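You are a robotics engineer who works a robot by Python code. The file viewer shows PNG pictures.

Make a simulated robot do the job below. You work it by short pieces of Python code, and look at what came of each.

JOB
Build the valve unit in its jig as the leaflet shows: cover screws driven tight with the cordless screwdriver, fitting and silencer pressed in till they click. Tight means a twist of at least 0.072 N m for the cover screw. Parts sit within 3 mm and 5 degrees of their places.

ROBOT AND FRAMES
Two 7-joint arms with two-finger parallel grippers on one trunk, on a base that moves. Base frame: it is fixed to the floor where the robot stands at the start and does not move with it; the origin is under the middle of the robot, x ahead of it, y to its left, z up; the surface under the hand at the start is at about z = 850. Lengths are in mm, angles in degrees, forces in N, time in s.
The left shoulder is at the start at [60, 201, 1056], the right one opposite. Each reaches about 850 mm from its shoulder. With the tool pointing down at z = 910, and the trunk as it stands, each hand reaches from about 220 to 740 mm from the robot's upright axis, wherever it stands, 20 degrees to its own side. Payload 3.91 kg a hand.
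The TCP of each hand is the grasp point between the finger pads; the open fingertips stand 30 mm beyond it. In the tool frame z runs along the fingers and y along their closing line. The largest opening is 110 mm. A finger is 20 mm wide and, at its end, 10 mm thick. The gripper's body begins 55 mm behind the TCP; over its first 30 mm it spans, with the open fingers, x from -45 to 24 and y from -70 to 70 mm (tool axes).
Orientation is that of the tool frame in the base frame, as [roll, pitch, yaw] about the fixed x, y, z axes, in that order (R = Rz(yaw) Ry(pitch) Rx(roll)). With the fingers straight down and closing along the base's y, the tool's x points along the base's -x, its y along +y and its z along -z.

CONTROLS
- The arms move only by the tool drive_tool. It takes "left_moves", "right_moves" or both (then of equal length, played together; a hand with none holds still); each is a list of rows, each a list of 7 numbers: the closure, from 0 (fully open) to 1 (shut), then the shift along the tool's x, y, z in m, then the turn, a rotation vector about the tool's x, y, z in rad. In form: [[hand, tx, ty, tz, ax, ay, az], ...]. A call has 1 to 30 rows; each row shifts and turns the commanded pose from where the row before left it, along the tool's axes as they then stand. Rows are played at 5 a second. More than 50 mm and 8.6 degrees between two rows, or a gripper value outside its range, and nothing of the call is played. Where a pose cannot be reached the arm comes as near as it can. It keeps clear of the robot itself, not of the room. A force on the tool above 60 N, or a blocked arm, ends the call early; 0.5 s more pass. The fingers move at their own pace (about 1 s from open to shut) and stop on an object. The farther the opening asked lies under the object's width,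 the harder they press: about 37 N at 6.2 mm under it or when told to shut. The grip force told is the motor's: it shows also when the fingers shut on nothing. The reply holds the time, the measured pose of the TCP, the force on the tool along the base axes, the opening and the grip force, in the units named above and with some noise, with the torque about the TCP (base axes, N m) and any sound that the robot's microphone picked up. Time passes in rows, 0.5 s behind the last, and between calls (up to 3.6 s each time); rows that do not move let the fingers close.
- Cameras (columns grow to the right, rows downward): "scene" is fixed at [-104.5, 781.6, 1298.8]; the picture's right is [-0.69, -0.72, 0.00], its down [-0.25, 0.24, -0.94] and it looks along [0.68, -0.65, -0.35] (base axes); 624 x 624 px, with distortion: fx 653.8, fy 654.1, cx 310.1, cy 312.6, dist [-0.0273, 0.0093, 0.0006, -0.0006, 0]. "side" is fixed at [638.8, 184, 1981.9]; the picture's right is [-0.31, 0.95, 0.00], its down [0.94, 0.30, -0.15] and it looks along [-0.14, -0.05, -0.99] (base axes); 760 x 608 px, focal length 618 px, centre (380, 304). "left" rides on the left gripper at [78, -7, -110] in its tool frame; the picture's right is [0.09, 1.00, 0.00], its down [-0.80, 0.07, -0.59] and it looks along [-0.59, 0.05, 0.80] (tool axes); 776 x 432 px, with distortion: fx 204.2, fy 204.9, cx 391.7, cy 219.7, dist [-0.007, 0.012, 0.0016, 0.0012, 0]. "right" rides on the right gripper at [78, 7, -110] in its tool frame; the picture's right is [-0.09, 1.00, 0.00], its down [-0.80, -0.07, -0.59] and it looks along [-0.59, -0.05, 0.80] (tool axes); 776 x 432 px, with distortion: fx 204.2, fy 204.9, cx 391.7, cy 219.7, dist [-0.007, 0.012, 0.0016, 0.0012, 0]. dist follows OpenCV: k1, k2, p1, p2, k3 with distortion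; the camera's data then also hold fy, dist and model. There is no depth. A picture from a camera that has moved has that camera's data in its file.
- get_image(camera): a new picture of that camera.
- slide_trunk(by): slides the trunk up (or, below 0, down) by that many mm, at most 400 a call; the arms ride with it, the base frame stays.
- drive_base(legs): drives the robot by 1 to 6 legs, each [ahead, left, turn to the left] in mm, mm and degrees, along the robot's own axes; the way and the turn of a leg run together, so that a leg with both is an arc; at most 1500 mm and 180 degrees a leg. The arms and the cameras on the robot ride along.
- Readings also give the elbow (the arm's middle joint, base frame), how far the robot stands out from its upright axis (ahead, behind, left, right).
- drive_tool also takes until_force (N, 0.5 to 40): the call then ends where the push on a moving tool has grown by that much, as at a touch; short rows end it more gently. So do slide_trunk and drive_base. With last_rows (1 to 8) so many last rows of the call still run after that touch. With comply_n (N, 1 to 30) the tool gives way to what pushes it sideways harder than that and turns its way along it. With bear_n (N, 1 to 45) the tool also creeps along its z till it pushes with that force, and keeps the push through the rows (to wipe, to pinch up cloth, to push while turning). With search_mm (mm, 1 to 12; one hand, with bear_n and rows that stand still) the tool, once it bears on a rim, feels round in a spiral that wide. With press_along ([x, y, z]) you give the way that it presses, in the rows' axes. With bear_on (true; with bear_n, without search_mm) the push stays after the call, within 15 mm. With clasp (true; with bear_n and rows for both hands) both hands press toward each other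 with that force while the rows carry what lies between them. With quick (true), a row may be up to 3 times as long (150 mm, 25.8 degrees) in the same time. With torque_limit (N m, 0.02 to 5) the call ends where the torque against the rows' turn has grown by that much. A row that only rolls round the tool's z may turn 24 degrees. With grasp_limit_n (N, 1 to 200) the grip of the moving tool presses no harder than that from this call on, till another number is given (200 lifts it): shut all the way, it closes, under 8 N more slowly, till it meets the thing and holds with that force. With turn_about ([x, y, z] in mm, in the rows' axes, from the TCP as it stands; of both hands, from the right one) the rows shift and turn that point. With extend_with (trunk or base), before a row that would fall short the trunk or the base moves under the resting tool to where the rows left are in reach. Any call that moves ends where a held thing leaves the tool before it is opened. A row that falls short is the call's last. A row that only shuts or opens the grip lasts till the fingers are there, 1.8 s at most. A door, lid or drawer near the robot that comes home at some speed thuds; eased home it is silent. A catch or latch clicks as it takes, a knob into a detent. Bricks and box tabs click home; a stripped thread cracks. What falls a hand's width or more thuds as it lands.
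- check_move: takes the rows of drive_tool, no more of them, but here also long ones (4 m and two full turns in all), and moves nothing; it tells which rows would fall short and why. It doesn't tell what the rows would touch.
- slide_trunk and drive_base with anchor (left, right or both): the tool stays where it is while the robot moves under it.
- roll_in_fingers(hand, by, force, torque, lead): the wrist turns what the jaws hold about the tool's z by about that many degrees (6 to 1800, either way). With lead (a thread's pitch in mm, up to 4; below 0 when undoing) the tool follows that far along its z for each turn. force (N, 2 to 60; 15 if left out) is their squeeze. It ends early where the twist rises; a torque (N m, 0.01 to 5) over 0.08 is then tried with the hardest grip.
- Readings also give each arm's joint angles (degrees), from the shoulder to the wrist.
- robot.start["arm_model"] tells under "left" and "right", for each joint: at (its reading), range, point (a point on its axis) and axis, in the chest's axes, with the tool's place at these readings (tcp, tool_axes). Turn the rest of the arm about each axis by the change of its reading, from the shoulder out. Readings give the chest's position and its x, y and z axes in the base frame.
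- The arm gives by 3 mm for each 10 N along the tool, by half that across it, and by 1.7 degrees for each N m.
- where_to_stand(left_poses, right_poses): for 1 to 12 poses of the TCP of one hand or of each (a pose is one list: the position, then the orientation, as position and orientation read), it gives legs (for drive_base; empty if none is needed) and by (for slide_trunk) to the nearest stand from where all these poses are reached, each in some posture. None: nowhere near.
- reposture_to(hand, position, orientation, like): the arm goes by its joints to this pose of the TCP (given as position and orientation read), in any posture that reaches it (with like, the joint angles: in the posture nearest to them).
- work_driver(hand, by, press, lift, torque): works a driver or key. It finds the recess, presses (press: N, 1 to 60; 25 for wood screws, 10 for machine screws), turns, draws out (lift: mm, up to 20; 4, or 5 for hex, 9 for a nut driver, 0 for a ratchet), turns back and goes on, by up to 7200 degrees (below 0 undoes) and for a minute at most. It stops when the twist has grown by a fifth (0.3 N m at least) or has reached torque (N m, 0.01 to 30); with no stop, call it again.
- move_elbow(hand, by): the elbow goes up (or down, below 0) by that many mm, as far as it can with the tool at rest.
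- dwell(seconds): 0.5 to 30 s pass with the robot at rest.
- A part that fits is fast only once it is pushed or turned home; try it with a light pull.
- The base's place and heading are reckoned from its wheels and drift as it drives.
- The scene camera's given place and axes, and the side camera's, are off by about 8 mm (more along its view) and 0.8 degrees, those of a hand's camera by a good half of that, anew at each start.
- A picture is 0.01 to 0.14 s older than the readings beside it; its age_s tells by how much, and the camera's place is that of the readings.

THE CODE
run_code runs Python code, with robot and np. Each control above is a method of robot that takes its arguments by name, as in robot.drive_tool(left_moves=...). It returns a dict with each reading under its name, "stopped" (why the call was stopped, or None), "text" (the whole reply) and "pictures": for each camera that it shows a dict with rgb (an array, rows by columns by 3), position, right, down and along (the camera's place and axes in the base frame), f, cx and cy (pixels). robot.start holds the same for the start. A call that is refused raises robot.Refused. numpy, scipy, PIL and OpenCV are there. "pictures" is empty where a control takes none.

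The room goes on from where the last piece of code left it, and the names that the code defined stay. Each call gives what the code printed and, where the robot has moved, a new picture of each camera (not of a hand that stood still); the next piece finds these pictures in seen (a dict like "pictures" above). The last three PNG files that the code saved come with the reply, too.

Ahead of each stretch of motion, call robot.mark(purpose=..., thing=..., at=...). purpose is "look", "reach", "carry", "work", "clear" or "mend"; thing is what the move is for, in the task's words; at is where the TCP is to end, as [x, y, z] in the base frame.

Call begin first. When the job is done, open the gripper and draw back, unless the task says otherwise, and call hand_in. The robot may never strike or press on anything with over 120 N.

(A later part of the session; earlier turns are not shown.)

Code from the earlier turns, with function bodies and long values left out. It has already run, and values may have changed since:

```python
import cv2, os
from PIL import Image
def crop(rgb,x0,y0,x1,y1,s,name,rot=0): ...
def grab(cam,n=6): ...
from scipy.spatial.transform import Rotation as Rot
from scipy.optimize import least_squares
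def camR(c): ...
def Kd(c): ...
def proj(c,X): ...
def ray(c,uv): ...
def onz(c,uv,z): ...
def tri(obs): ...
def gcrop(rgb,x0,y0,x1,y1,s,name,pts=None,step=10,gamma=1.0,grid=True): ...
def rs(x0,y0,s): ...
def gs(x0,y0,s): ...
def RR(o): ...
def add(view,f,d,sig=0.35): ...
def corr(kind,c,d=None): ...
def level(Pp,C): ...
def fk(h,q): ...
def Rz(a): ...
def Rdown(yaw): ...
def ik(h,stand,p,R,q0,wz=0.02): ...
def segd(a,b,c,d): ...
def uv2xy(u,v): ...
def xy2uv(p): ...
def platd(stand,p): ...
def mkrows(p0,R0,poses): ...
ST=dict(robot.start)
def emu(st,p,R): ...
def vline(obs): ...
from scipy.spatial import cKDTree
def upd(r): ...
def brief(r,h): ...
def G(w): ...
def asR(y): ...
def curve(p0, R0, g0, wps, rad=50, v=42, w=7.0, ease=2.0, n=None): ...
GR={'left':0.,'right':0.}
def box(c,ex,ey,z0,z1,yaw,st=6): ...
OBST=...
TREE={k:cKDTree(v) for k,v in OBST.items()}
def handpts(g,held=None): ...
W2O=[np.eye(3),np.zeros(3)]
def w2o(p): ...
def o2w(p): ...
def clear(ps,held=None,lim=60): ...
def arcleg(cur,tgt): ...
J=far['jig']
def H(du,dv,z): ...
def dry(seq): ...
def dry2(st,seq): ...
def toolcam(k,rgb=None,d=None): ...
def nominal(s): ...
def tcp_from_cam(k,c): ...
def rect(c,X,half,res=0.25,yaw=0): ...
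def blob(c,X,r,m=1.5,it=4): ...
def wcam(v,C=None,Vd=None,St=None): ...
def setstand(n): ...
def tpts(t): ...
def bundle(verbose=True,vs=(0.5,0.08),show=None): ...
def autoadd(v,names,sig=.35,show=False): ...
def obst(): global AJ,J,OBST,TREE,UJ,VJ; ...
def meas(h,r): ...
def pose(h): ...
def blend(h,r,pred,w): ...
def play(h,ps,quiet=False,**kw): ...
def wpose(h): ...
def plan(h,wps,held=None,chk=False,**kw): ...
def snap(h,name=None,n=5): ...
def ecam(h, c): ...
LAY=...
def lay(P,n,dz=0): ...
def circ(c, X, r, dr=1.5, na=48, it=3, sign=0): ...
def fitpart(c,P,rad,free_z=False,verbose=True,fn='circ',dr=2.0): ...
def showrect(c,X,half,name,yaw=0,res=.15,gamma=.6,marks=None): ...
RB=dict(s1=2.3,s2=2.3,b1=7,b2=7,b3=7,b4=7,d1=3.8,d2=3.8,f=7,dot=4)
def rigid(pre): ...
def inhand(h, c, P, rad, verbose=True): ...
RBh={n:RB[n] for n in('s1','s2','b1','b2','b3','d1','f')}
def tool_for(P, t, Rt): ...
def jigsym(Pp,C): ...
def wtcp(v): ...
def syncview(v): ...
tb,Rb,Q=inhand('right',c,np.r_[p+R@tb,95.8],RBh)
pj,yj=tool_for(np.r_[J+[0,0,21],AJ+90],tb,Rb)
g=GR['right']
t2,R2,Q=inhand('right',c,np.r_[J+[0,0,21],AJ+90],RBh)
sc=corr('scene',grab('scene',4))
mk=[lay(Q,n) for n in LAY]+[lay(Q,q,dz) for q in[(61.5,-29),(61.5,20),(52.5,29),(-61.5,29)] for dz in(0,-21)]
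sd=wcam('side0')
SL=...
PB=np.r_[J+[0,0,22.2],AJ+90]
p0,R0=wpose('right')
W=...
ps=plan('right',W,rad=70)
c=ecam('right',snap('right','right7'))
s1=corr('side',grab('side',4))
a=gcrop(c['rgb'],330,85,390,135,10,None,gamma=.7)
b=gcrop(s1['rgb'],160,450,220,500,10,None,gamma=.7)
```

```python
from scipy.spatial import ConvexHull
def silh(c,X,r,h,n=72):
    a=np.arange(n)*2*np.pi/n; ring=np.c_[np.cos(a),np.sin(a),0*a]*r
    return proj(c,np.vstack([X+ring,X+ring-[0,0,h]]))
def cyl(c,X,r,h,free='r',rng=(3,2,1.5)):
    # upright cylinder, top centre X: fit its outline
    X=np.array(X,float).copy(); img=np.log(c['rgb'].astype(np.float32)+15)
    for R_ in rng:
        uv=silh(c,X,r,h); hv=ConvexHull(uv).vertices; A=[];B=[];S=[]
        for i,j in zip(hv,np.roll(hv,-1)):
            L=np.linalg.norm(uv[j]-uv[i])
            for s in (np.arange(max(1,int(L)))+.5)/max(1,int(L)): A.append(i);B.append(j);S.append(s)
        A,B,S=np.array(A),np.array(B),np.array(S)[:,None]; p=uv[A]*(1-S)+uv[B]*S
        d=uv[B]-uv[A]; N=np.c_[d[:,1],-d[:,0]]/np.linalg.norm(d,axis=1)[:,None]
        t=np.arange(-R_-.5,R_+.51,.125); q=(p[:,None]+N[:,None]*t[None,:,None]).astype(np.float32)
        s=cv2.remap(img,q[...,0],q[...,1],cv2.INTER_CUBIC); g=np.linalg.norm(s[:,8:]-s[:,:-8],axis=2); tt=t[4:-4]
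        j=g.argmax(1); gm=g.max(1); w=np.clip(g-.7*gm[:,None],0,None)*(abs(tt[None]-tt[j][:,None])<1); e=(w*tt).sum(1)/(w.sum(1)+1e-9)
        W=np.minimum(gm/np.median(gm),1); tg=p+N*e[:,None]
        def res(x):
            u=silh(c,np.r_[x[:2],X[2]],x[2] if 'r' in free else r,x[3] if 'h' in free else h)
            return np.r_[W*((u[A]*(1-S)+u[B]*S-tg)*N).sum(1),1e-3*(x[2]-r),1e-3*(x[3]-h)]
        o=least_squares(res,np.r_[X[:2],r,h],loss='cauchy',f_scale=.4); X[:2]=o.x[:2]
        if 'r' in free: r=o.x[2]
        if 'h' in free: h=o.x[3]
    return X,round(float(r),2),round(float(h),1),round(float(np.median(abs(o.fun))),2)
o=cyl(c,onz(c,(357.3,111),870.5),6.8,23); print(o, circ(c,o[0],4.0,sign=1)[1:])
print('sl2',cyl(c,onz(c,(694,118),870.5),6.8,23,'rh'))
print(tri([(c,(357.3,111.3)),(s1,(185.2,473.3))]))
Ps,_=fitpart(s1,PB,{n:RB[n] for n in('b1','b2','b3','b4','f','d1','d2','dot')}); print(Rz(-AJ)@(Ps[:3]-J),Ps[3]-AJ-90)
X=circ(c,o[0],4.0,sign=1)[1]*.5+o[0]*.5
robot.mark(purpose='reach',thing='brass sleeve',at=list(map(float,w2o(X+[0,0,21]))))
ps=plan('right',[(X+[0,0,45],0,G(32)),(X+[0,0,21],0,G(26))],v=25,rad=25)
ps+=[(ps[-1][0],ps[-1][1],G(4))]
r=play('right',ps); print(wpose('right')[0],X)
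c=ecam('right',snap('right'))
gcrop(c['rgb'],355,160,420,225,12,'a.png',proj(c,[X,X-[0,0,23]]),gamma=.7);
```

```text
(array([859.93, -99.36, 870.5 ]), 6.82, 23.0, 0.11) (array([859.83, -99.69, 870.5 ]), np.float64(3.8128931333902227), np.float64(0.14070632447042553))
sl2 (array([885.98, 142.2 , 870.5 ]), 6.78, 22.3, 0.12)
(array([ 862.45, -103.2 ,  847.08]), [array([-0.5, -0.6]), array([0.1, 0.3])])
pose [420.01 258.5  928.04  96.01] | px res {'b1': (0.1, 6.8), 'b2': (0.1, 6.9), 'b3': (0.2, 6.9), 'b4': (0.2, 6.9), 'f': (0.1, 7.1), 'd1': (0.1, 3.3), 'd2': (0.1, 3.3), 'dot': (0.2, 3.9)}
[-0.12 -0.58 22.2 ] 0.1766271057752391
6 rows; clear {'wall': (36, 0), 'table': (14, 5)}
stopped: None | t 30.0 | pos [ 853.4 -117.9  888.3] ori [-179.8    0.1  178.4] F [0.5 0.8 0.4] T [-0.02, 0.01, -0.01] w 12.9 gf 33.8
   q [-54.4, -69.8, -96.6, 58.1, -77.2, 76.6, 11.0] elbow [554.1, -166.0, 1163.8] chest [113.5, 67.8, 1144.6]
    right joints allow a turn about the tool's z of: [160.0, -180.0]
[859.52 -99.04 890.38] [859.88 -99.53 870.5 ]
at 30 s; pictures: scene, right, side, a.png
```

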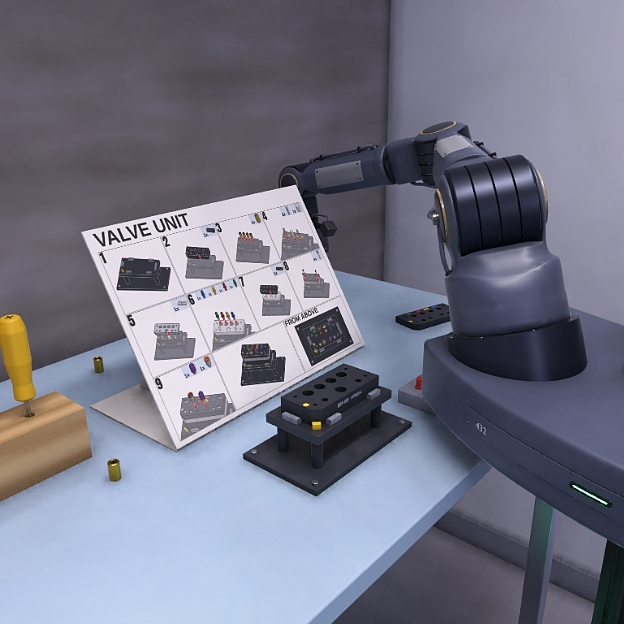

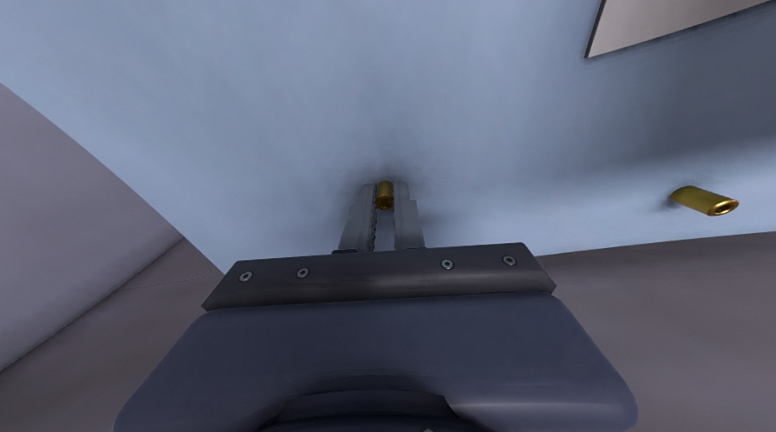

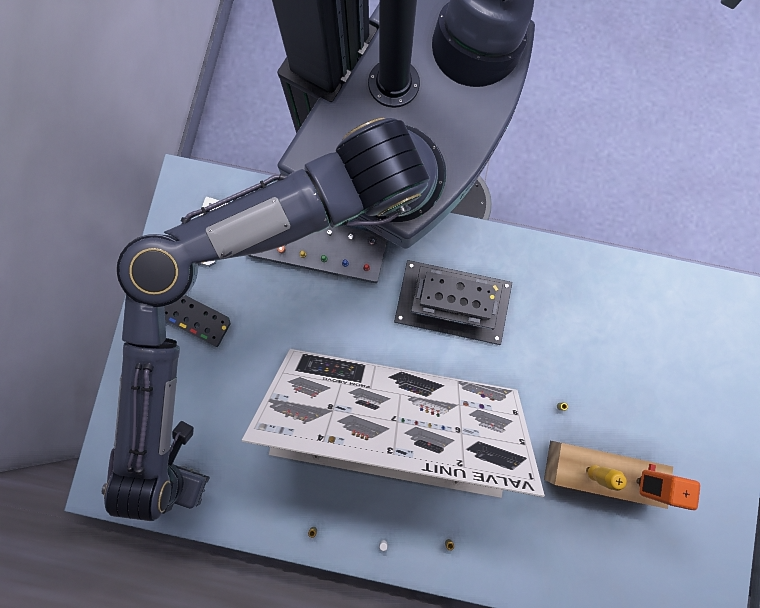

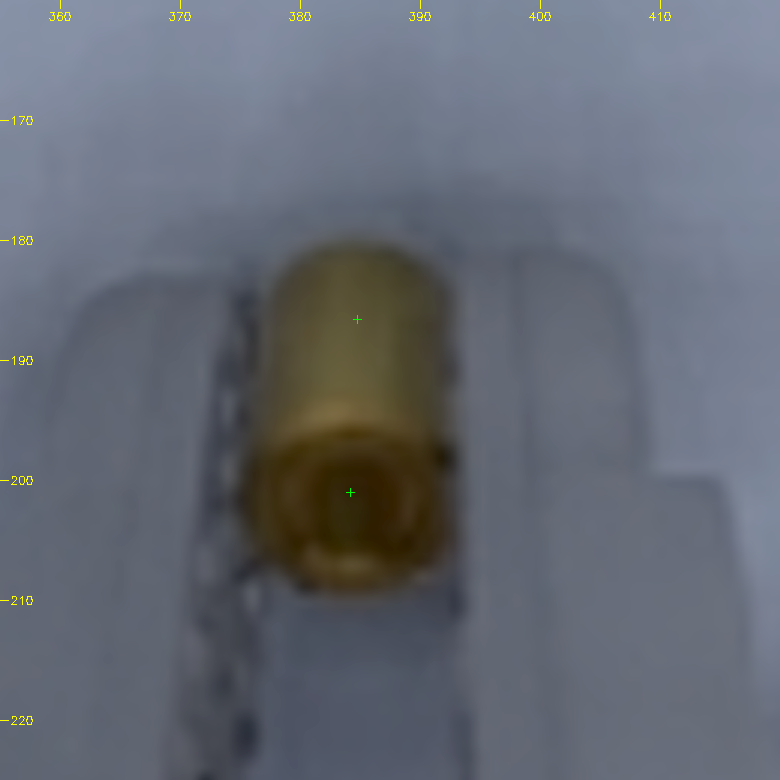

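```python
PB=np.r_[Ps[:2],928.0,Ps[3]]
def incyl(h,c,t,r,L,free=''):
    p,R=wpose(h); o=cyl(c,p+R@t,r,L,free,rng=(2,1.5,1.2)); return R.T@(o[0]-p),o
ts,o=incyl('right',c,np.array([0,0,19.7]),6.8,22.5,'h'); print(ts,o)
LS=22.5
held=box((0,0),7,7,20,43,0); g=GR['right']; yj=PB[3]
def over(P,n,t,L,gap,yaw):
    return lay(P,n,gap+L)-Rdown(yaw)@t
p0=wpose('right')[0]; tg=over(PB,'b4',ts,LS,7,yj)
robot.mark(purpose='carry',thing='brass sleeve',at=list(map(float,w2o(tg-[0,0,17]))))
W=[(p0+[-8,0,65],0,g,40),([575,-105,995],35,g),([520,130,1000],75,g),([480,275,1000],yj,g),(tg+[0,0,10],yj,g,10),(tg,yj,g)]
ps=plan('right',W,held,rad=70); r=play('right',ps)
def align(h,P,rad,t,r_,L,hole,show=True,free='h',name=None,dz=None):
    c=ecam(h,snap(h,name)); Q,ob=fitpart(c,P,rad,free_z=True)
    t2,o=incyl(h,c,t,r_,L,free); p,R=wpose(h)
    tip=p+R@(t2+[0,0,L]); d=lay(Q,hole)-tip
    print('in hand',t2,o[1:],'| to hole',d,'| part seen off by',Q-P)
    if show:
        uv=np.vstack([silh(c,o[0],r_,L,12),silh(c,lay(Q,hole),r_,0,12)]); m=uv.mean(0)
        gcrop(c['rgb'],m[0]-45,m[1]-45,m[0]+45,m[1]+30,9,'a.png',uv,gamma=.6)
    return d,Q,t2
d,Q,ts=align('right',PB,{n:RB[n] for n in('s1','s2','b1','b2','b3','d1','f')},ts,6.8,LS,'b4')
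```

```text
[-0.87 -0.61 19.7 ] (array([860.4 , -99.67, 870.68]), 6.8, 22.2, 0.17)
21 rows; clear {'table': (10, 0), 'leaflet': (46, 6), 'jig': (6, 20)}
stopped: None | t 35.3 | pos [433.6 284.2 972.3] ori [-179.7    0.4  -85.8] F [-0.6 -0.1 -1.1] T [0.01, -0.02, 0.03] w 12.9 gf 33.3
   q [-105.8, -38.4, -103.7, 138.3, -72.6, 61.9, 35.7] elbow [608.1, 70.9, 1324.3] chest [111.9, 69.1, 1144.5]
    right joints allow a turn about the tool's z of: [150.0, -210.0]
pose [420.57 258.57 928.12  95.99] | px res {'s1': (0.1, 2.5), 's2': (0.2, 2.4), 'b1': (0.1, 7.1), 'b2': (0.1, 7.1), 'b3': (0.1, 7.1), 'd1': (0.2, 4.0), 'f': (0.1, 7.1)}
in hand [ 1.53 -0.25 19.68] (6.8, 21.1, 0.49) | to hole [-1.48  1.55 -1.99] | part seen off by [ 0.56  0.07  0.12 -0.03]
at 35 s; pictures: scene, right, side, a.png
```

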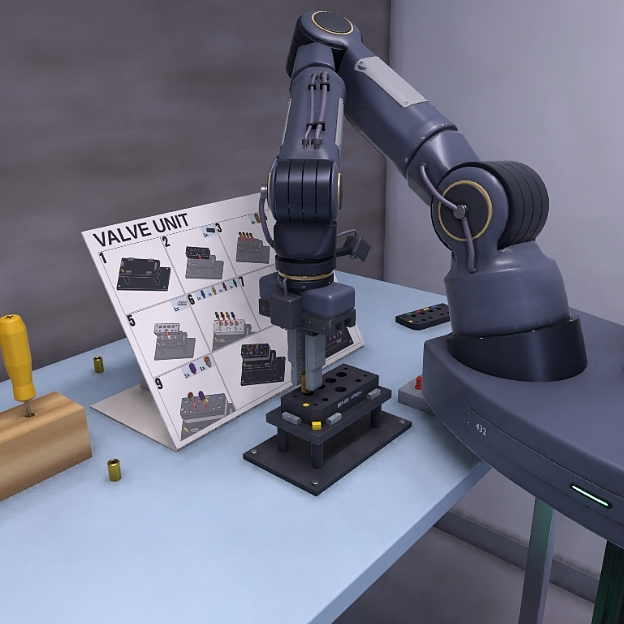

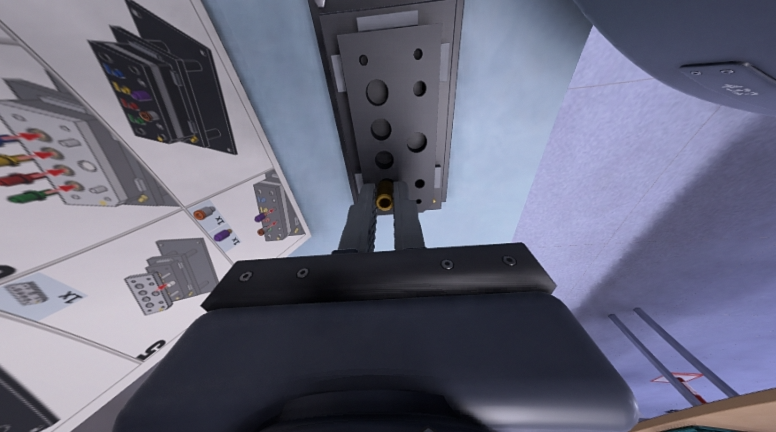

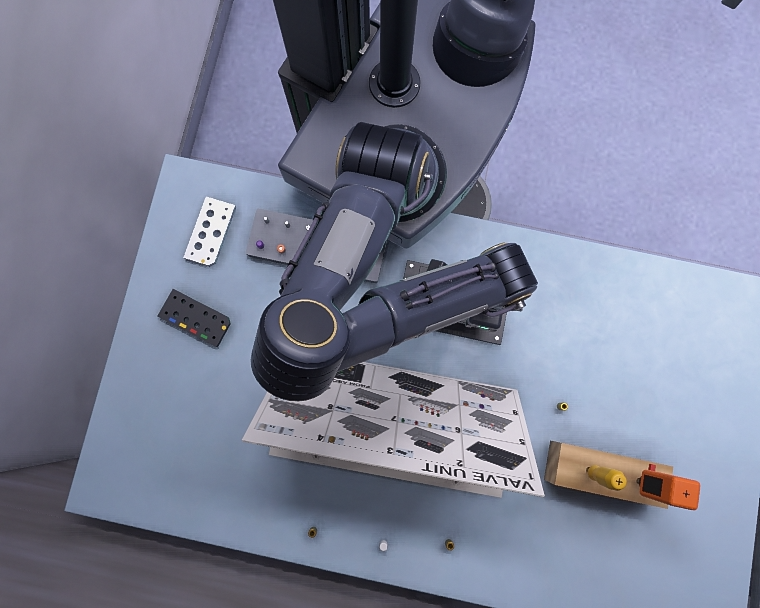

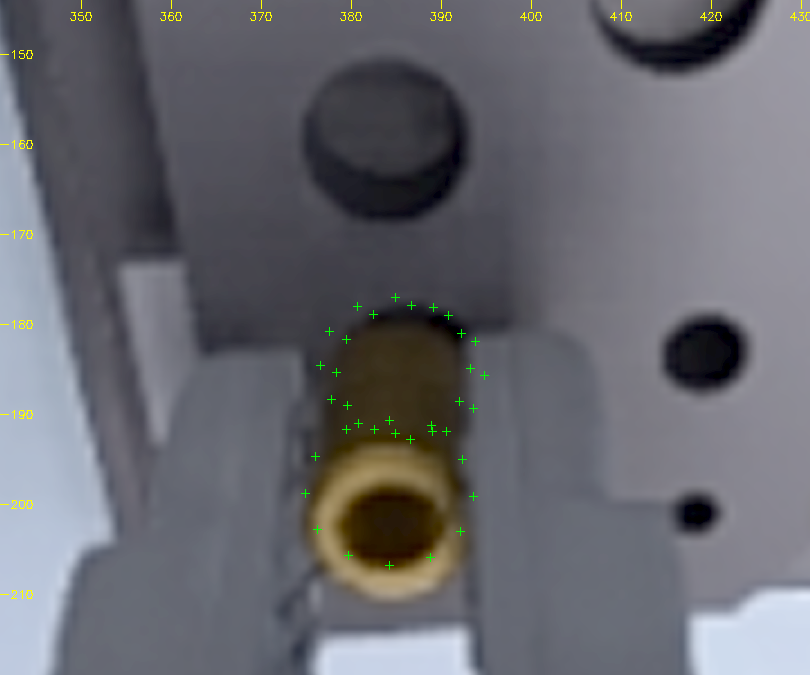

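```python
ts=np.array([-0.87,-0.61,19.5])
c=ecam('right',snap('right')); p,R=wpose('right')
o=circ(c,p+R@ts,3.9,sign=1); print('ring',R.T@(o[1]-p),o[2:]); o2=circ(c,p+R@ts,6.7,dr=1.); print(R.T@(o2[1]-p),o2[2:])
def insert(h,Q,hole,t,L,depth,yaw,force=5,extra=2.5,step=2.0,first=1.5):
    g=GR[h]; tg=over(Q,hole,t,L,0,yaw); p=wpose(h)[0]; gap=p[2]-tg[2]
    print('shift',tg[:2]-p[:2],'gap %.1f'%gap)
    zs=[min(gap,max(first,gap/2)),min(gap,first)]+list(np.arange(min(gap,first)-1.2,-depth-extra-1.19,-step))
    ps=[(w2o(tg+[0,0,z]),W2O[0]@Rdown(yaw),g) for z in zs]
    r=play(h,ps,until_force=force); print('depth %.1f'%(tg[2]-wpose(h)[0][2]))
    return r,tg
r,tg=insert('right',Q,'b4',ts,LS,11,yj)
```

```text
ring [-1.47 -0.45 19.5 ] (np.float64(4.0351674590013795), np.float64(0.0804997941363238))
[-0.5  -0.02 19.49] (np.float64(6.658974083949784), np.float64(0.1373197714599082))
shift [-1.39 -0.57] gap 2.2
stopped: None | t 37.7 | pos [432.3 282.3 962.2] ori [-179.9    0.1  -85.7] F [1.9 1.5 0.4] T [0.03, -0.08, 0.0] w 12.9 gf 32.8
   q [-107.5, -40.1, -106.6, 138.5, -75.2, 61.6, 37.3] elbow [613.0, 79.0, 1317.7] chest [112.1, 69.3, 1144.5]
    right joints allow a turn about the tool's z of: [140.0, -210.0]
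depth 7.9
at 38 s; pictures: scene, right, side
```

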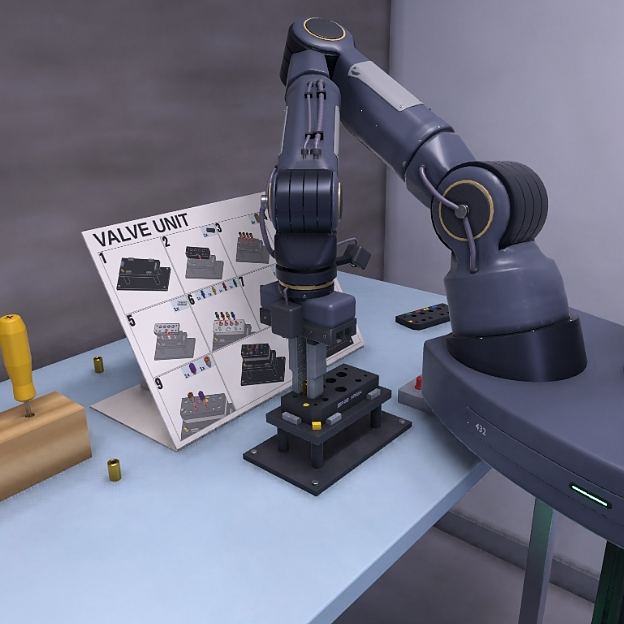

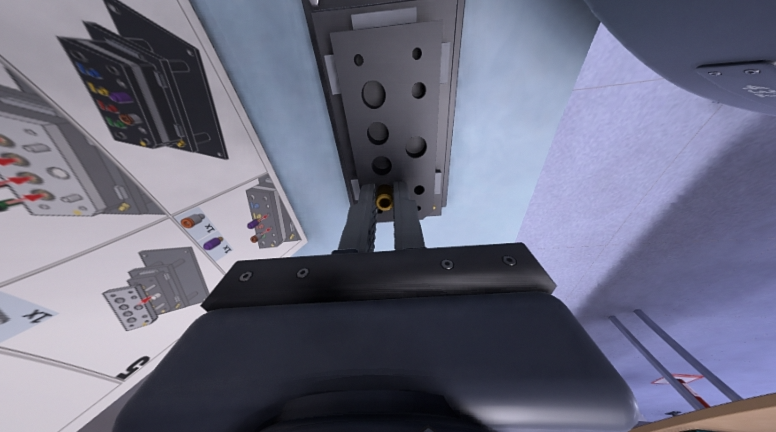

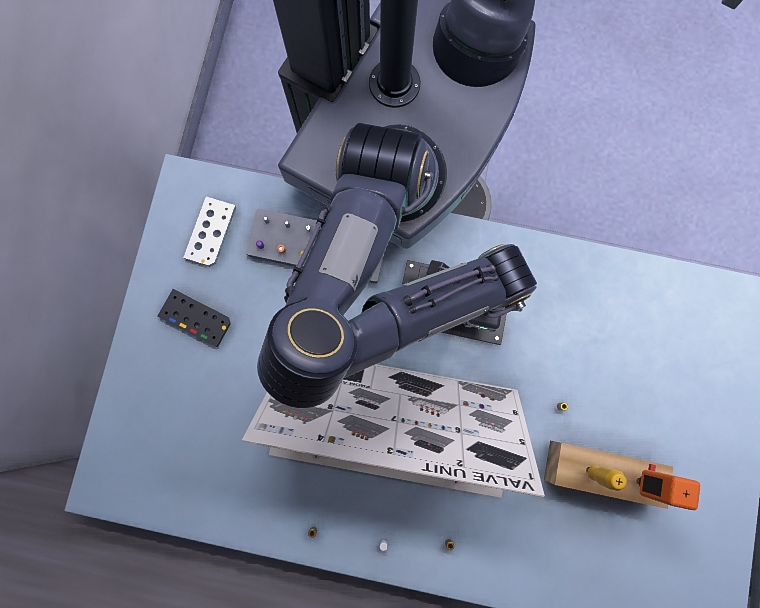

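```python
def push(h,dist,force,step=1.5,**kw):
    p,R=pose(h); n=int(np.ceil(dist/step))
    return play(h,[(p+R[:,2]*dist*(i+1)/n,R,GR[h]) for i in range(n)],until_force=force,**kw)
r=push('right',7,5); print('depth',tg[2]-wpose('right')[0][2])
c=ecam('right',snap('right')); Q,_=fitpart(c,PB,{n:RB[n] for n in('s1','s2','b1','b2','b3','d1','f')},free_z=True); p,R=wpose('right')
print('body top in tool',R.T@(lay(Q,'b4')-p)); o=circ(c,p+R@ts,3.9,sign=1); print('ring',R.T@(o[1]-p),o[2:])
```

```text
stopped: stopped in row 3 (right hand): the force on the tool changed by as much as was asked; the commanded pose now lies on the row's line, as far along as the tool got | t 38.8 | pos [432.3 282.4 962.1] ori [180.    0.  -85.8] F [ 0.7  0.2 -0.1] T [0.03, -0.03, 0.0] w 12.9 gf 33.2
   q [-107.6, -40.2, -106.7, 138.3, -75.0, 61.7, 37.1] elbow [613.4, 77.8, 1318.6] chest [112.0, 69.1, 1144.4]
    right joints allow a turn about the tool's z of: [140.0, -210.0] / stopped in row 3 (right hand): the force on the tool changed by as much as was asked; the commanded pose now lies on the row's line, as far along as the tool got
depth 8.021775964322842
pose [420.79 256.69 928.56  95.93] | px res {'s1': (0.1, 2.5), 's2': (0.1, 2.4), 'b1': (0.1, 7.1), 'b2': (0.1, 7.1), 'b3': (0.3, 7.1), 'd1': (0.2, 4.0), 'f': (0.1, 7.2)}
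body top in tool [-0.25 -0.65 33.54]
ring [-1.48 -0.49 19.5 ] (np.float64(3.9826690952680153), np.float64(0.06428238088970861))
at 39 s; pictures: scene, side
```

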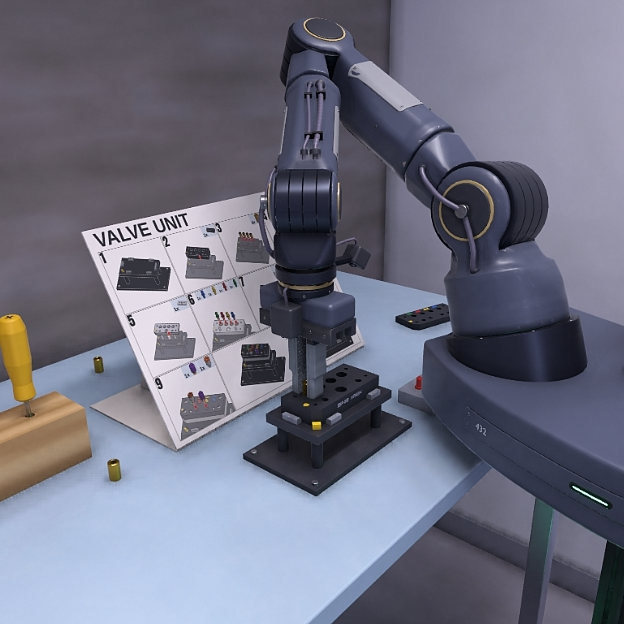

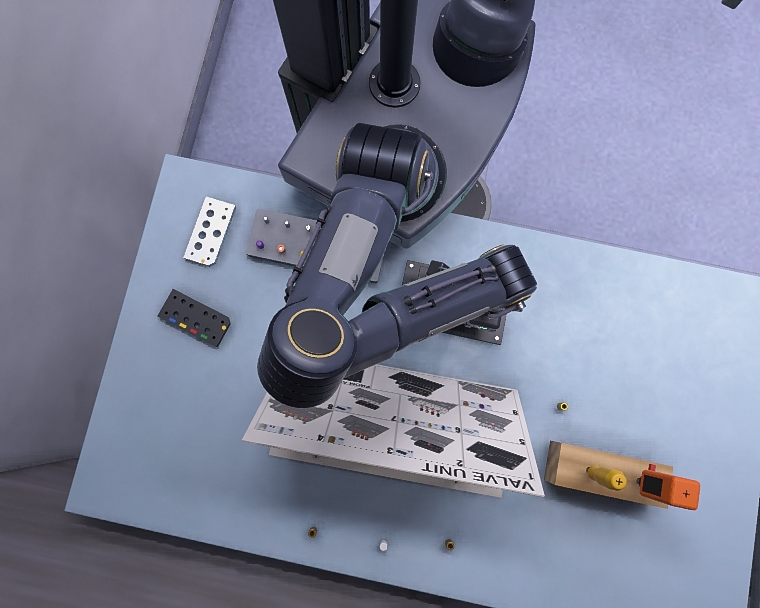

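```python
ims=[]
for n in('b2','b3','f'):
    m=proj(c,lay(Q,n))[0]; uv=np.vstack([proj(c,[lay(Q,np.array(LAY[n])+7.05*np.array([np.cos(a),np.sin(a)]),-dz) for a in np.radians(an)]) for dz,an in [(0,range(0,360,45)),(6,[0]),(8,[-25,0,25]),(10,[0]),(12,[0])]])
    ims.append(gcrop(c['rgb'],round(m[0])-14,round(m[1])-14,round(m[0])+14,round(m[1])+14,16,None,uv,gamma=.45,grid=False))
Image.fromarray(np.hstack(ims)).save('a.png')
sc=corr('scene',grab('scene',4))
gcrop(sc['rgb'],285,365,345,410,16,'b.png',proj(sc,[lay(PB,'b4',z) for z in (0,10,12,14)]),gamma=.6);
```

```text
at 39 s; pictures: a.png, b.png
```

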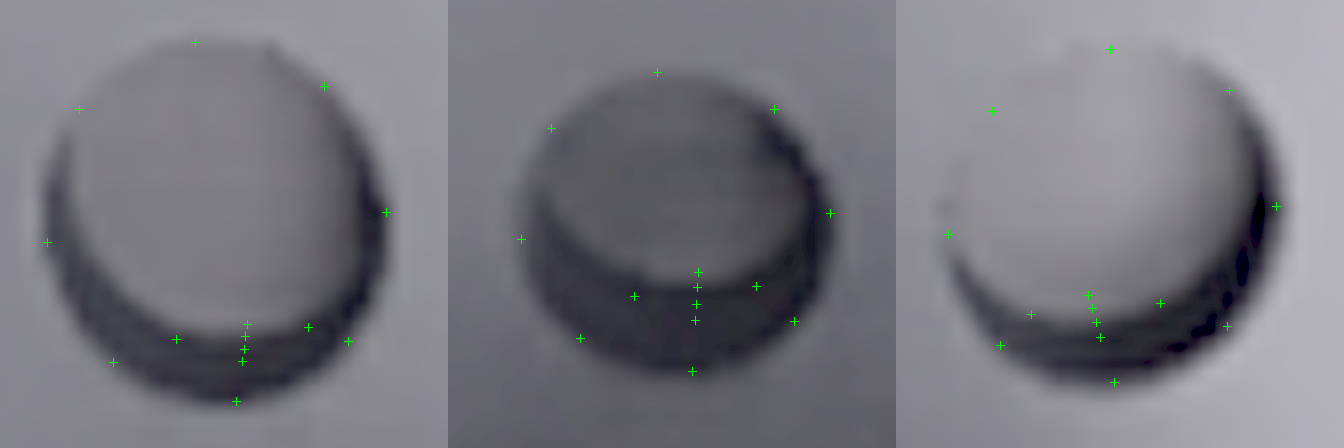

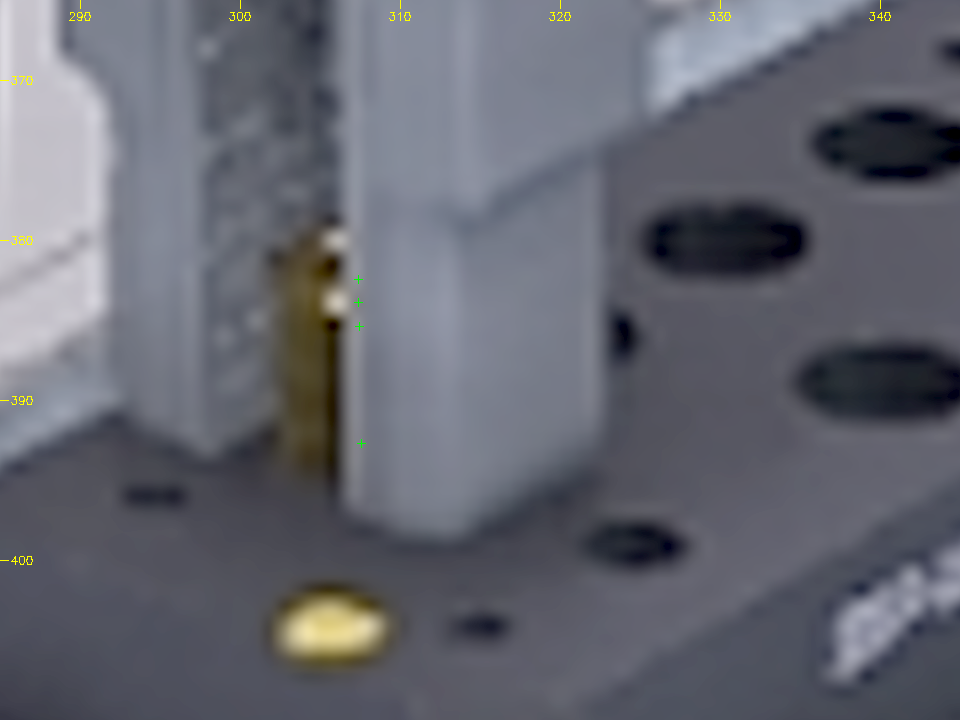

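```python
def release(h,thing,w,up=30):
    p,R=pose(h); robot.mark(purpose='clear',thing=thing,at=list(map(float,p+[0,0,up])))
    return play(h,[(p,R,G(w))],quiet=True)
def armclear(h,r=None):
    r=r or ST; C=np.array(r['chest axes']).T; pts=o2w(fk(h,r[h+'_joint angles'])[2]@C.T+r['chest position'])
    s=np.linspace(0,1,40)[:,None]
    return [round(TREE['leaflet'].query(pts[a]+(pts[b]-pts[a])*s)[0].min()) for a,b in((1,3),(3,5))]
def simarm(h,ps,q=None):
    # least-motion IK from the present joints: forearm axis' distance to the leaflet
    q=np.array(ST[h+'_joint angles'] if q is None else q,float); C=np.array(ST['chest axes']).T; c0=np.array(ST['chest position']); out=[]
    for p,R,g in ps:
        for it in range(6):
            def e(q):
                a,B,_=fk(h,q); return np.r_[C@a+c0-p,200*Rot.from_matrix(C@B@R.T).as_rotvec()]
            e0=e(q); Jm=np.array([(e(q+d*.01)-e0)/.01 for d in np.eye(7)]).T
            q=q-Jm.T@np.linalg.solve(Jm@Jm.T+1e-3*np.eye(6),e0)
        out.append((round(p[2]),round((C@fk(h,q)[2][3]+c0)[2]),armclear(h,{**ST,h+'_joint angles':q})[1]))
    return out
SL['sl2']=np.array([886,142.2,870.5])
p0=wpose('right')[0]
release('right','brass sleeve',21)
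robot.mark(purpose='reach',thing='brass sleeve',at=list(map(float,w2o(SL['sl2']+[0,0,21]))))
W=[(p0+[0,0,40],yj,G(22),20),([540,240,1165],70,G(30),80),([720,175,1185],25,G(34)),(np.r_[SL['sl2'][:2]-[8,0],1180],10,G(34),40),(np.r_[SL['sl2'][:2],1120],10,G(34))]
ps=plan('right',W,rad=70); print(simarm('right',ps)[-6:])
r=play('right',ps); print(armclear('right'))
sc=corr('scene',grab('scene',4))
gcrop(sc['rgb'],285,365,345,410,12,'b.png',proj(sc,[lay(PB,'b4',z) for z in (0,10,12,14)]),gamma=.6);
```

```text
20 rows; clear {'jig': (14, 0), 'leaflet': (41, 12), 'wall': (39, 19)}
[(1183, 1357, 269), (1182, 1343, 259), (1180, 1325, 242), (1159, 1302, 216), (1130, 1291, 198), (1120, 1287, 191)]
stopped: None | t 44.4 | pos [ 889.3  125.7 1120.6] ori [-179.9   -0.1 -171.4] F [ 0.5 -1.  -0.7] T [0.02, 0.0, 0.0] w 33.8 gf 0.0
   q [-83.4, -46.9, -97.4, 47.1, -66.4, 98.8, 19.5] elbow [612.7, -21.5, 1280.2] chest [113.4, 67.8, 1145.6]
    right joints allow a turn about the tool's z of: [160.0, -190.0]
[210, 185]
at 44 s; pictures: scene, right, side, b.png
```

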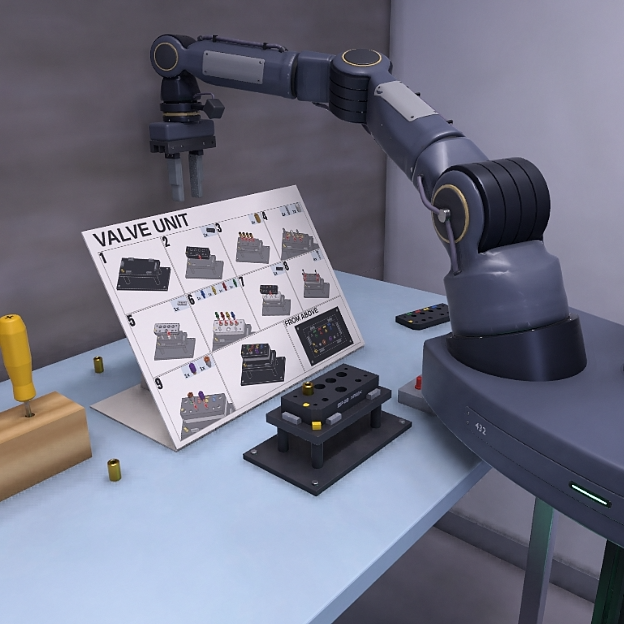

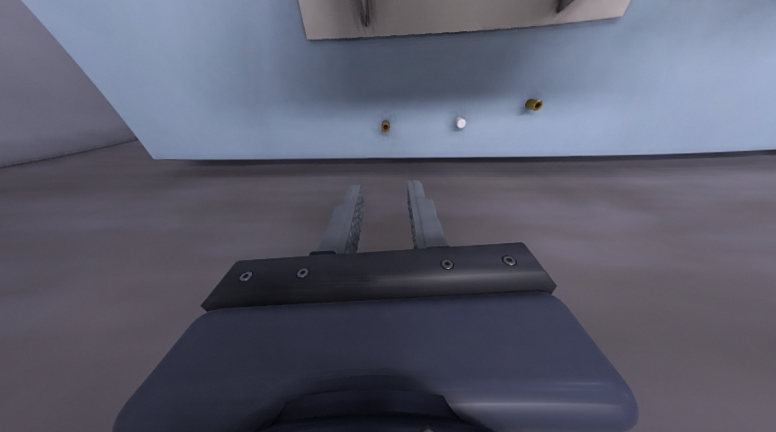

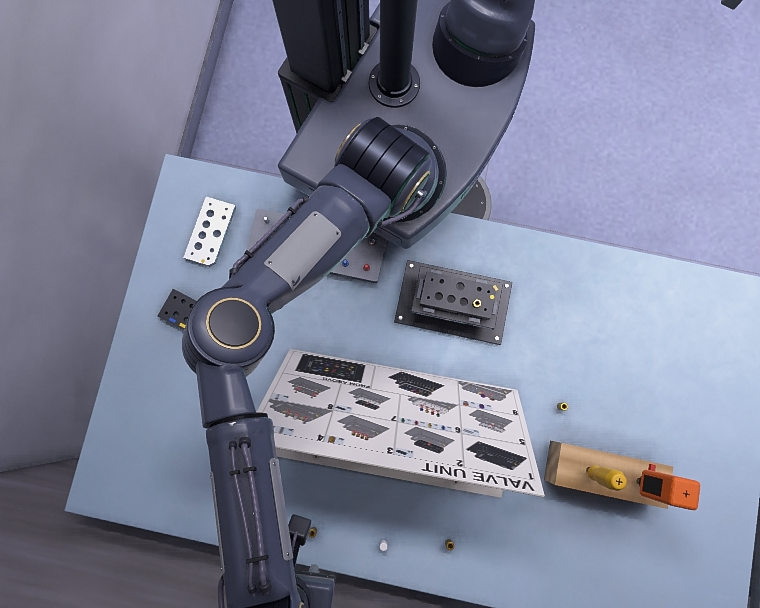

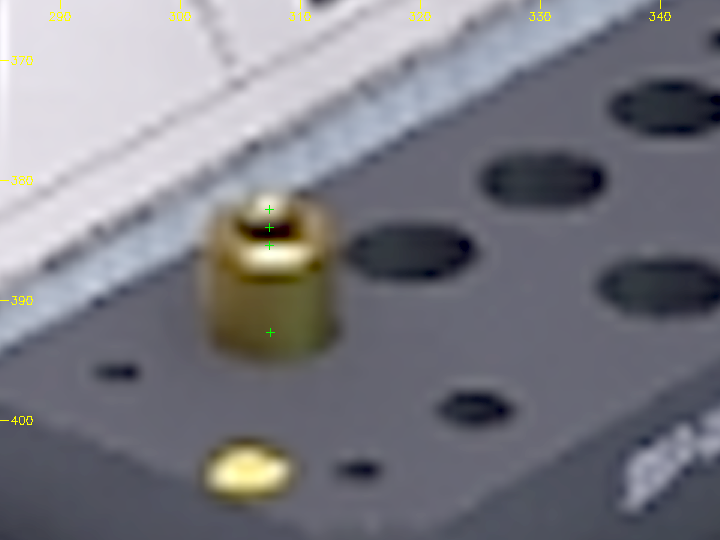

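```python
c=ecam('right',snap('right','right8'))
for n,uv in [('sl2',(386,127)),('filt',(461,123)),('sl3',(537,104))]: print(n,cyl(c,onz(c,uv,870.5),6.8,23,'r'),SL[n])
r=upd(robot.move_elbow(hand='right',by=110)); blend('right',r,pose('right'),.4); brief(r,'right')
ps=plan('right',[(SL['sl2']+[0,0,55],10,G(32)),(SL['sl2']+[0,0,21],10,G(26))]); print(simarm('right',ps))
```

```text
sl2 (array([881.78, 141.68, 870.5 ]), 3.4, 23.0, 0.16) [886.  142.2 870.5]
filt (array([868.22, 265.32, 870.5 ]), 6.17, 23.0, 0.14) [866.51 267.03 870.5 ]
sl3 (array([831.9 , 372.39, 870.5 ]), 5.15, 23.0, 0.27) [830.26 375.4  870.5 ]
stopped: None | t 46.1 | pos [ 889.4  126.1 1120.8] ori [-179.9   -0.2 -171.4] F [-0.3  0.2 -0.1] T [-0.02, 0.02, -0.01] w 33.8 gf 0.2
   q [-94.7, -34.1, -142.0, 46.9, -31.4, 87.0, 9.1] elbow [593.2, 27.2, 1342.2] chest [113.5, 67.9, 1145.1]
    right hand out of reach, approached as far as the arm can: row 1
8 rows; clear {'wall': (36, 0), 'leaflet': (15, 6), 'table': (14, 7)}
[(1111, 1341, 217), (1082, 1335, 199), (1044, 1325, 173), (1006, 1311, 146), (968, 1294, 120), (930, 1275, 94), (901, 1259, 75), (892, 1253, 69)]
at 46 s; pictures: scene, side
```

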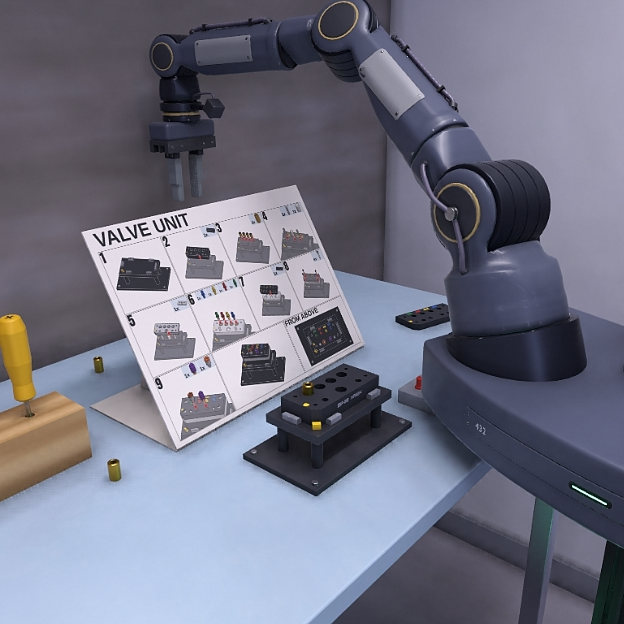

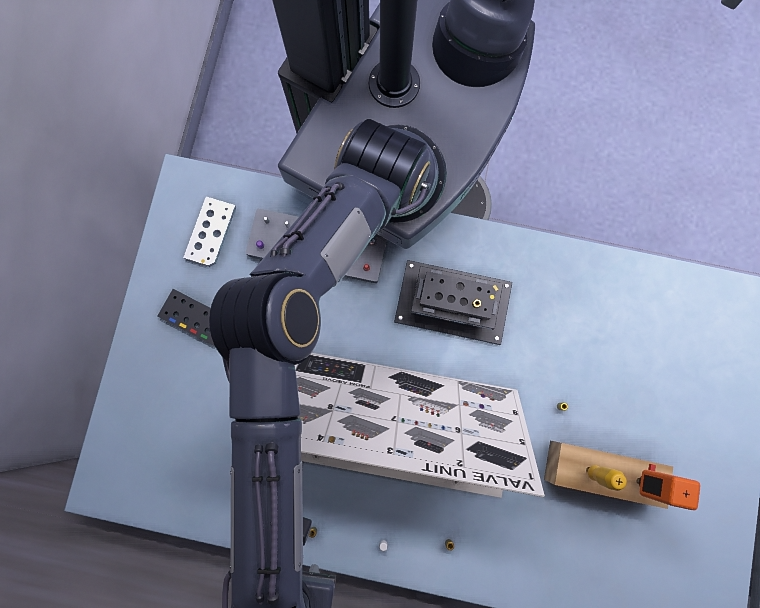

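```python
OBST['leaflet']=OBST['leaflet'][:90*64]
gus=[np.r_[uv2xy(u0+(722-u0)*s,v),850+215*s] for v,u0 in((35,782),(262,774)) for s in np.linspace(0,1,50)]
OBST['leaflet']=np.vstack([OBST['leaflet'],gus]); TREE['leaflet']=cKDTree(OBST['leaflet'])
def settle(ps,n=1): return ps+[ps[-1]]*n
ps=settle(plan('right',[(SL['sl2']+[0,0,55],10,G(32))])); r=play('right',ps); print(armclear('right'))
c=ecam('right',snap('right','right9')); o=cyl(c,SL['sl2'],6.8,22.5,'r',rng=(5,3,1.5)); print(o)
gcrop(c['rgb'],350,145,420,205,9,'a.png',silh(c,o[0],6.8,22.5,12),gamma=.7)
X=o[0]; ps=plan('right',[(X+[0,0,21],10,G(26))],v=15); print(simarm('right',ps))
```

```text
7 rows; clear {'wall': (36, 0), 'leaflet': (48, 4), 'table': (48, 6)}
stopped: None | t 47.9 | pos [885.5 118.8 922.9] ori [ 180.    -0.1 -171.4] F [ 0.3 -0.1 -0.1] T [0.0, 0.01, -0.02] w 31.9 gf 0.1
   q [-84.7, -53.5, -126.1, 59.3, -54.0, 68.8, 20.0] elbow [631.4, -23.4, 1241.5] chest [113.4, 67.8, 1145.8]
    right joints allow a turn about the tool's z of: [160.0, -190.0]
[173, 76]
(array([883.79, 141.63, 870.5 ]), 5.26, 22.5, 0.27)
5 rows; clear {'leaflet': (41, 4), 'wall': (40, 0), 'table': (14, 4)}
[(920, 1240, 74), (912, 1236, 69), (902, 1230, 62), (894, 1226, 57), (892, 1224, 55)]
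at 48 s; pictures: scene, right, side, a.png
```

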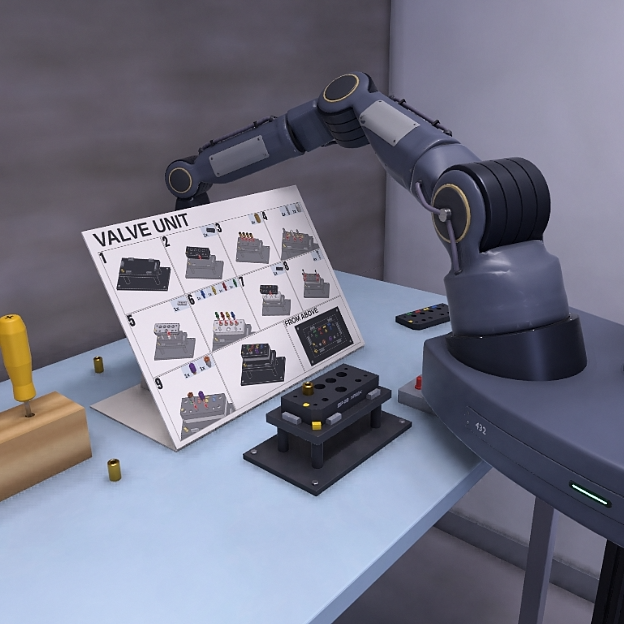

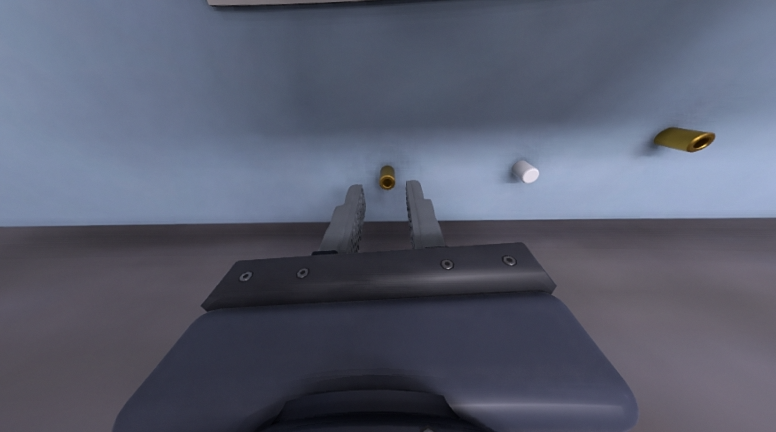

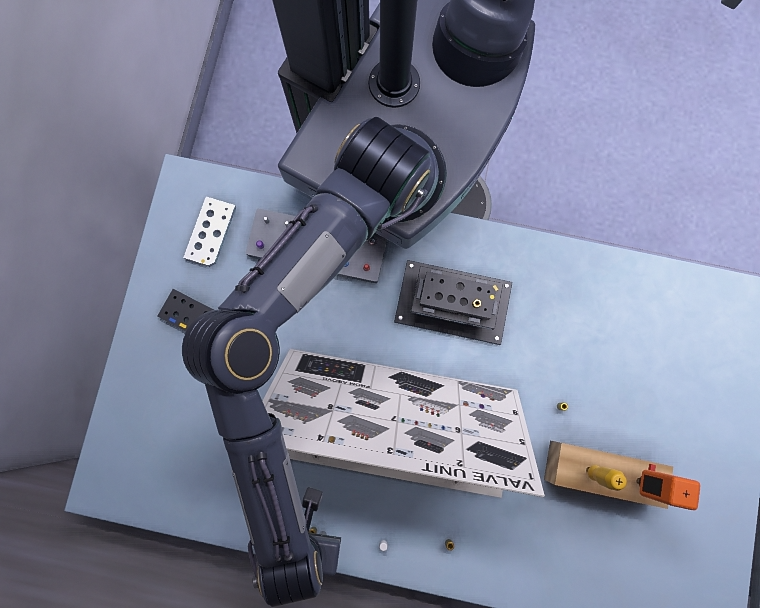

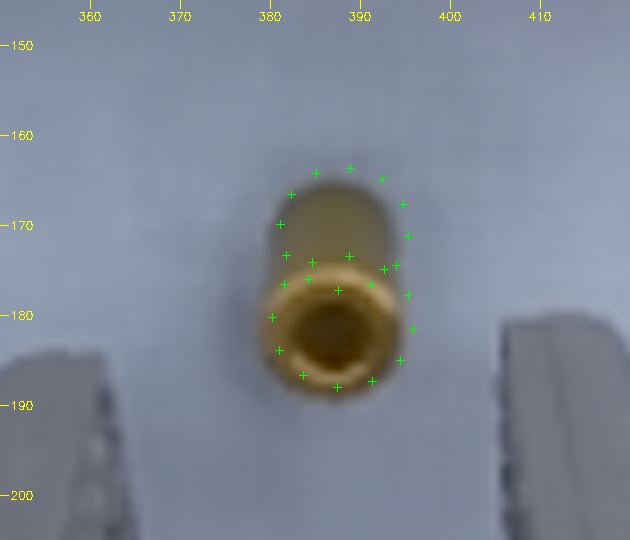

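```python
X=cyl(c,onz(c,(387,182),870.5),6.8,22.5,'',rng=(2,1.5,1.2)); print(X, circ(c,X[0],4,sign=1)[1:]); X=X[0]
for n,uv in [('filt',(530,175)),('sl3',(702,142))]:
    o=cyl(c,onz(c,uv,870.5),6.8,22.5,'rh',rng=(3,2,1.5)); print(n,o); SL[n]=o[0]
r=upd(robot.move_elbow(hand='right',by=60)); blend('right',r,pose('right'),.3); brief(r,'right'); print(armclear('right'))
def ikfix(h,p,R,q0,j,val):
    C=np.array(ST['chest axes']).T; c0=np.array(ST['chest position'])
    def f(q):
        a,B,_=fk(h,q); return np.r_[C@a+c0-w2o(p),200*Rot.from_matrix(C@B@(W2O[0]@R).T).as_rotvec(),q[j]-val]
    s=least_squares(f,q0); return s.x,np.linalg.norm(s.fun)
for n,yw in [('sl2',10),('filt',10),('sl3',96)]:
    for q0,v in [(ST['right_joint angles'],-142),(ST['right_joint angles'],-125),([50,50,-15,55,0,55,0],-15),([50,50,-15,55,0,55,0],-40),([50,50,-15,55,0,55,0],10)]:
        q,e=ikfix('right',SL[n]+[0,0,21],Rdown(yw),q0,2,v); print(n,q.round(),round(e,1),armclear('right',{**ST,'right_joint angles':q}))
```

```text
(array([885.24, 140.51, 870.5 ]), 6.8, 22.5, 0.09) (array([885.24, 140.79, 870.5 ]), np.float64(3.545858445815277), np.float64(0.083837913926953))
filt (array([867.3 , 261.89, 870.5 ]), 6.49, 19.8, 0.15)
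sl3 (array([831.48, 371.89, 870.5 ]), 6.69, 22.4, 0.1)
stopped: None | t 48.8 | pos [885.8 119.  923. ] ori [ 179.8   -0.1 -171.4] F [ 0.  -0.2 -0.3] T [0.01, 0.0, -0.01] w 31.9 gf 0.0
   q [-91.3, -48.3, -143.6, 59.2, -38.4, 63.2, 14.0] elbow [628.5, 8.4, 1270.5] chest [113.5, 69.1, 1143.1]
    right hand out of reach, approached as far as the arm can: row 1
[191, 87]
sl2 [ -91.  -52. -142.   58.  -42.   61.   16.] 0.0 [170, 65]
sl2 [ -85.  -57. -125.   58.  -58.   67.   22.] 0.0 [151, 52]
sl2 [ 64.  48. -15.  59.   6.  55.  -7.] 0.0 [191, 78]
sl2 [ 53.  53. -40.  59.  30.  58. -19.] 0.0 [179, 73]
sl2 [ 76.  48.  10.  59. -17.  56.   4.] 0.0 [189, 76]
filt [-104.  -55. -142.   56.  -47.   64.   29.] 0.0 [148, 64]
filt [ -99.  -60. -125.   56.  -63.   70.   34.] 0.0 [122, 49]
filt [ 52.  51. -15.  56.   2.  56.   7.] 0.0 [189, 75]
filt [ 42.  56. -40.  56.  27.  59.  -5.] 0.0 [185, 68]
filt [ 64.  51.  10.  56. -22.  58.  19.] 0.0 [178, 74]
sl3 [-117.  -59. -142.   51.  -51.   67.  -46.] 0.0 [131, 53]
sl3 [-112.  -64. -125.   51.  -67.   74.  -42.] 0.0 [103, 39]
sl3 [ 41.  56. -15.  51.  -1.  59. -66.] 0.0 [186, 61]
sl3 [ 32.  60. -40.  51.  24.  61. -77.] 0.0 [192, 54]
sl3 [ 52.  55.  10.  51. -25.  61. -55.] 0.0 [167, 62]
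at 49 s; pictures: scene, side
```

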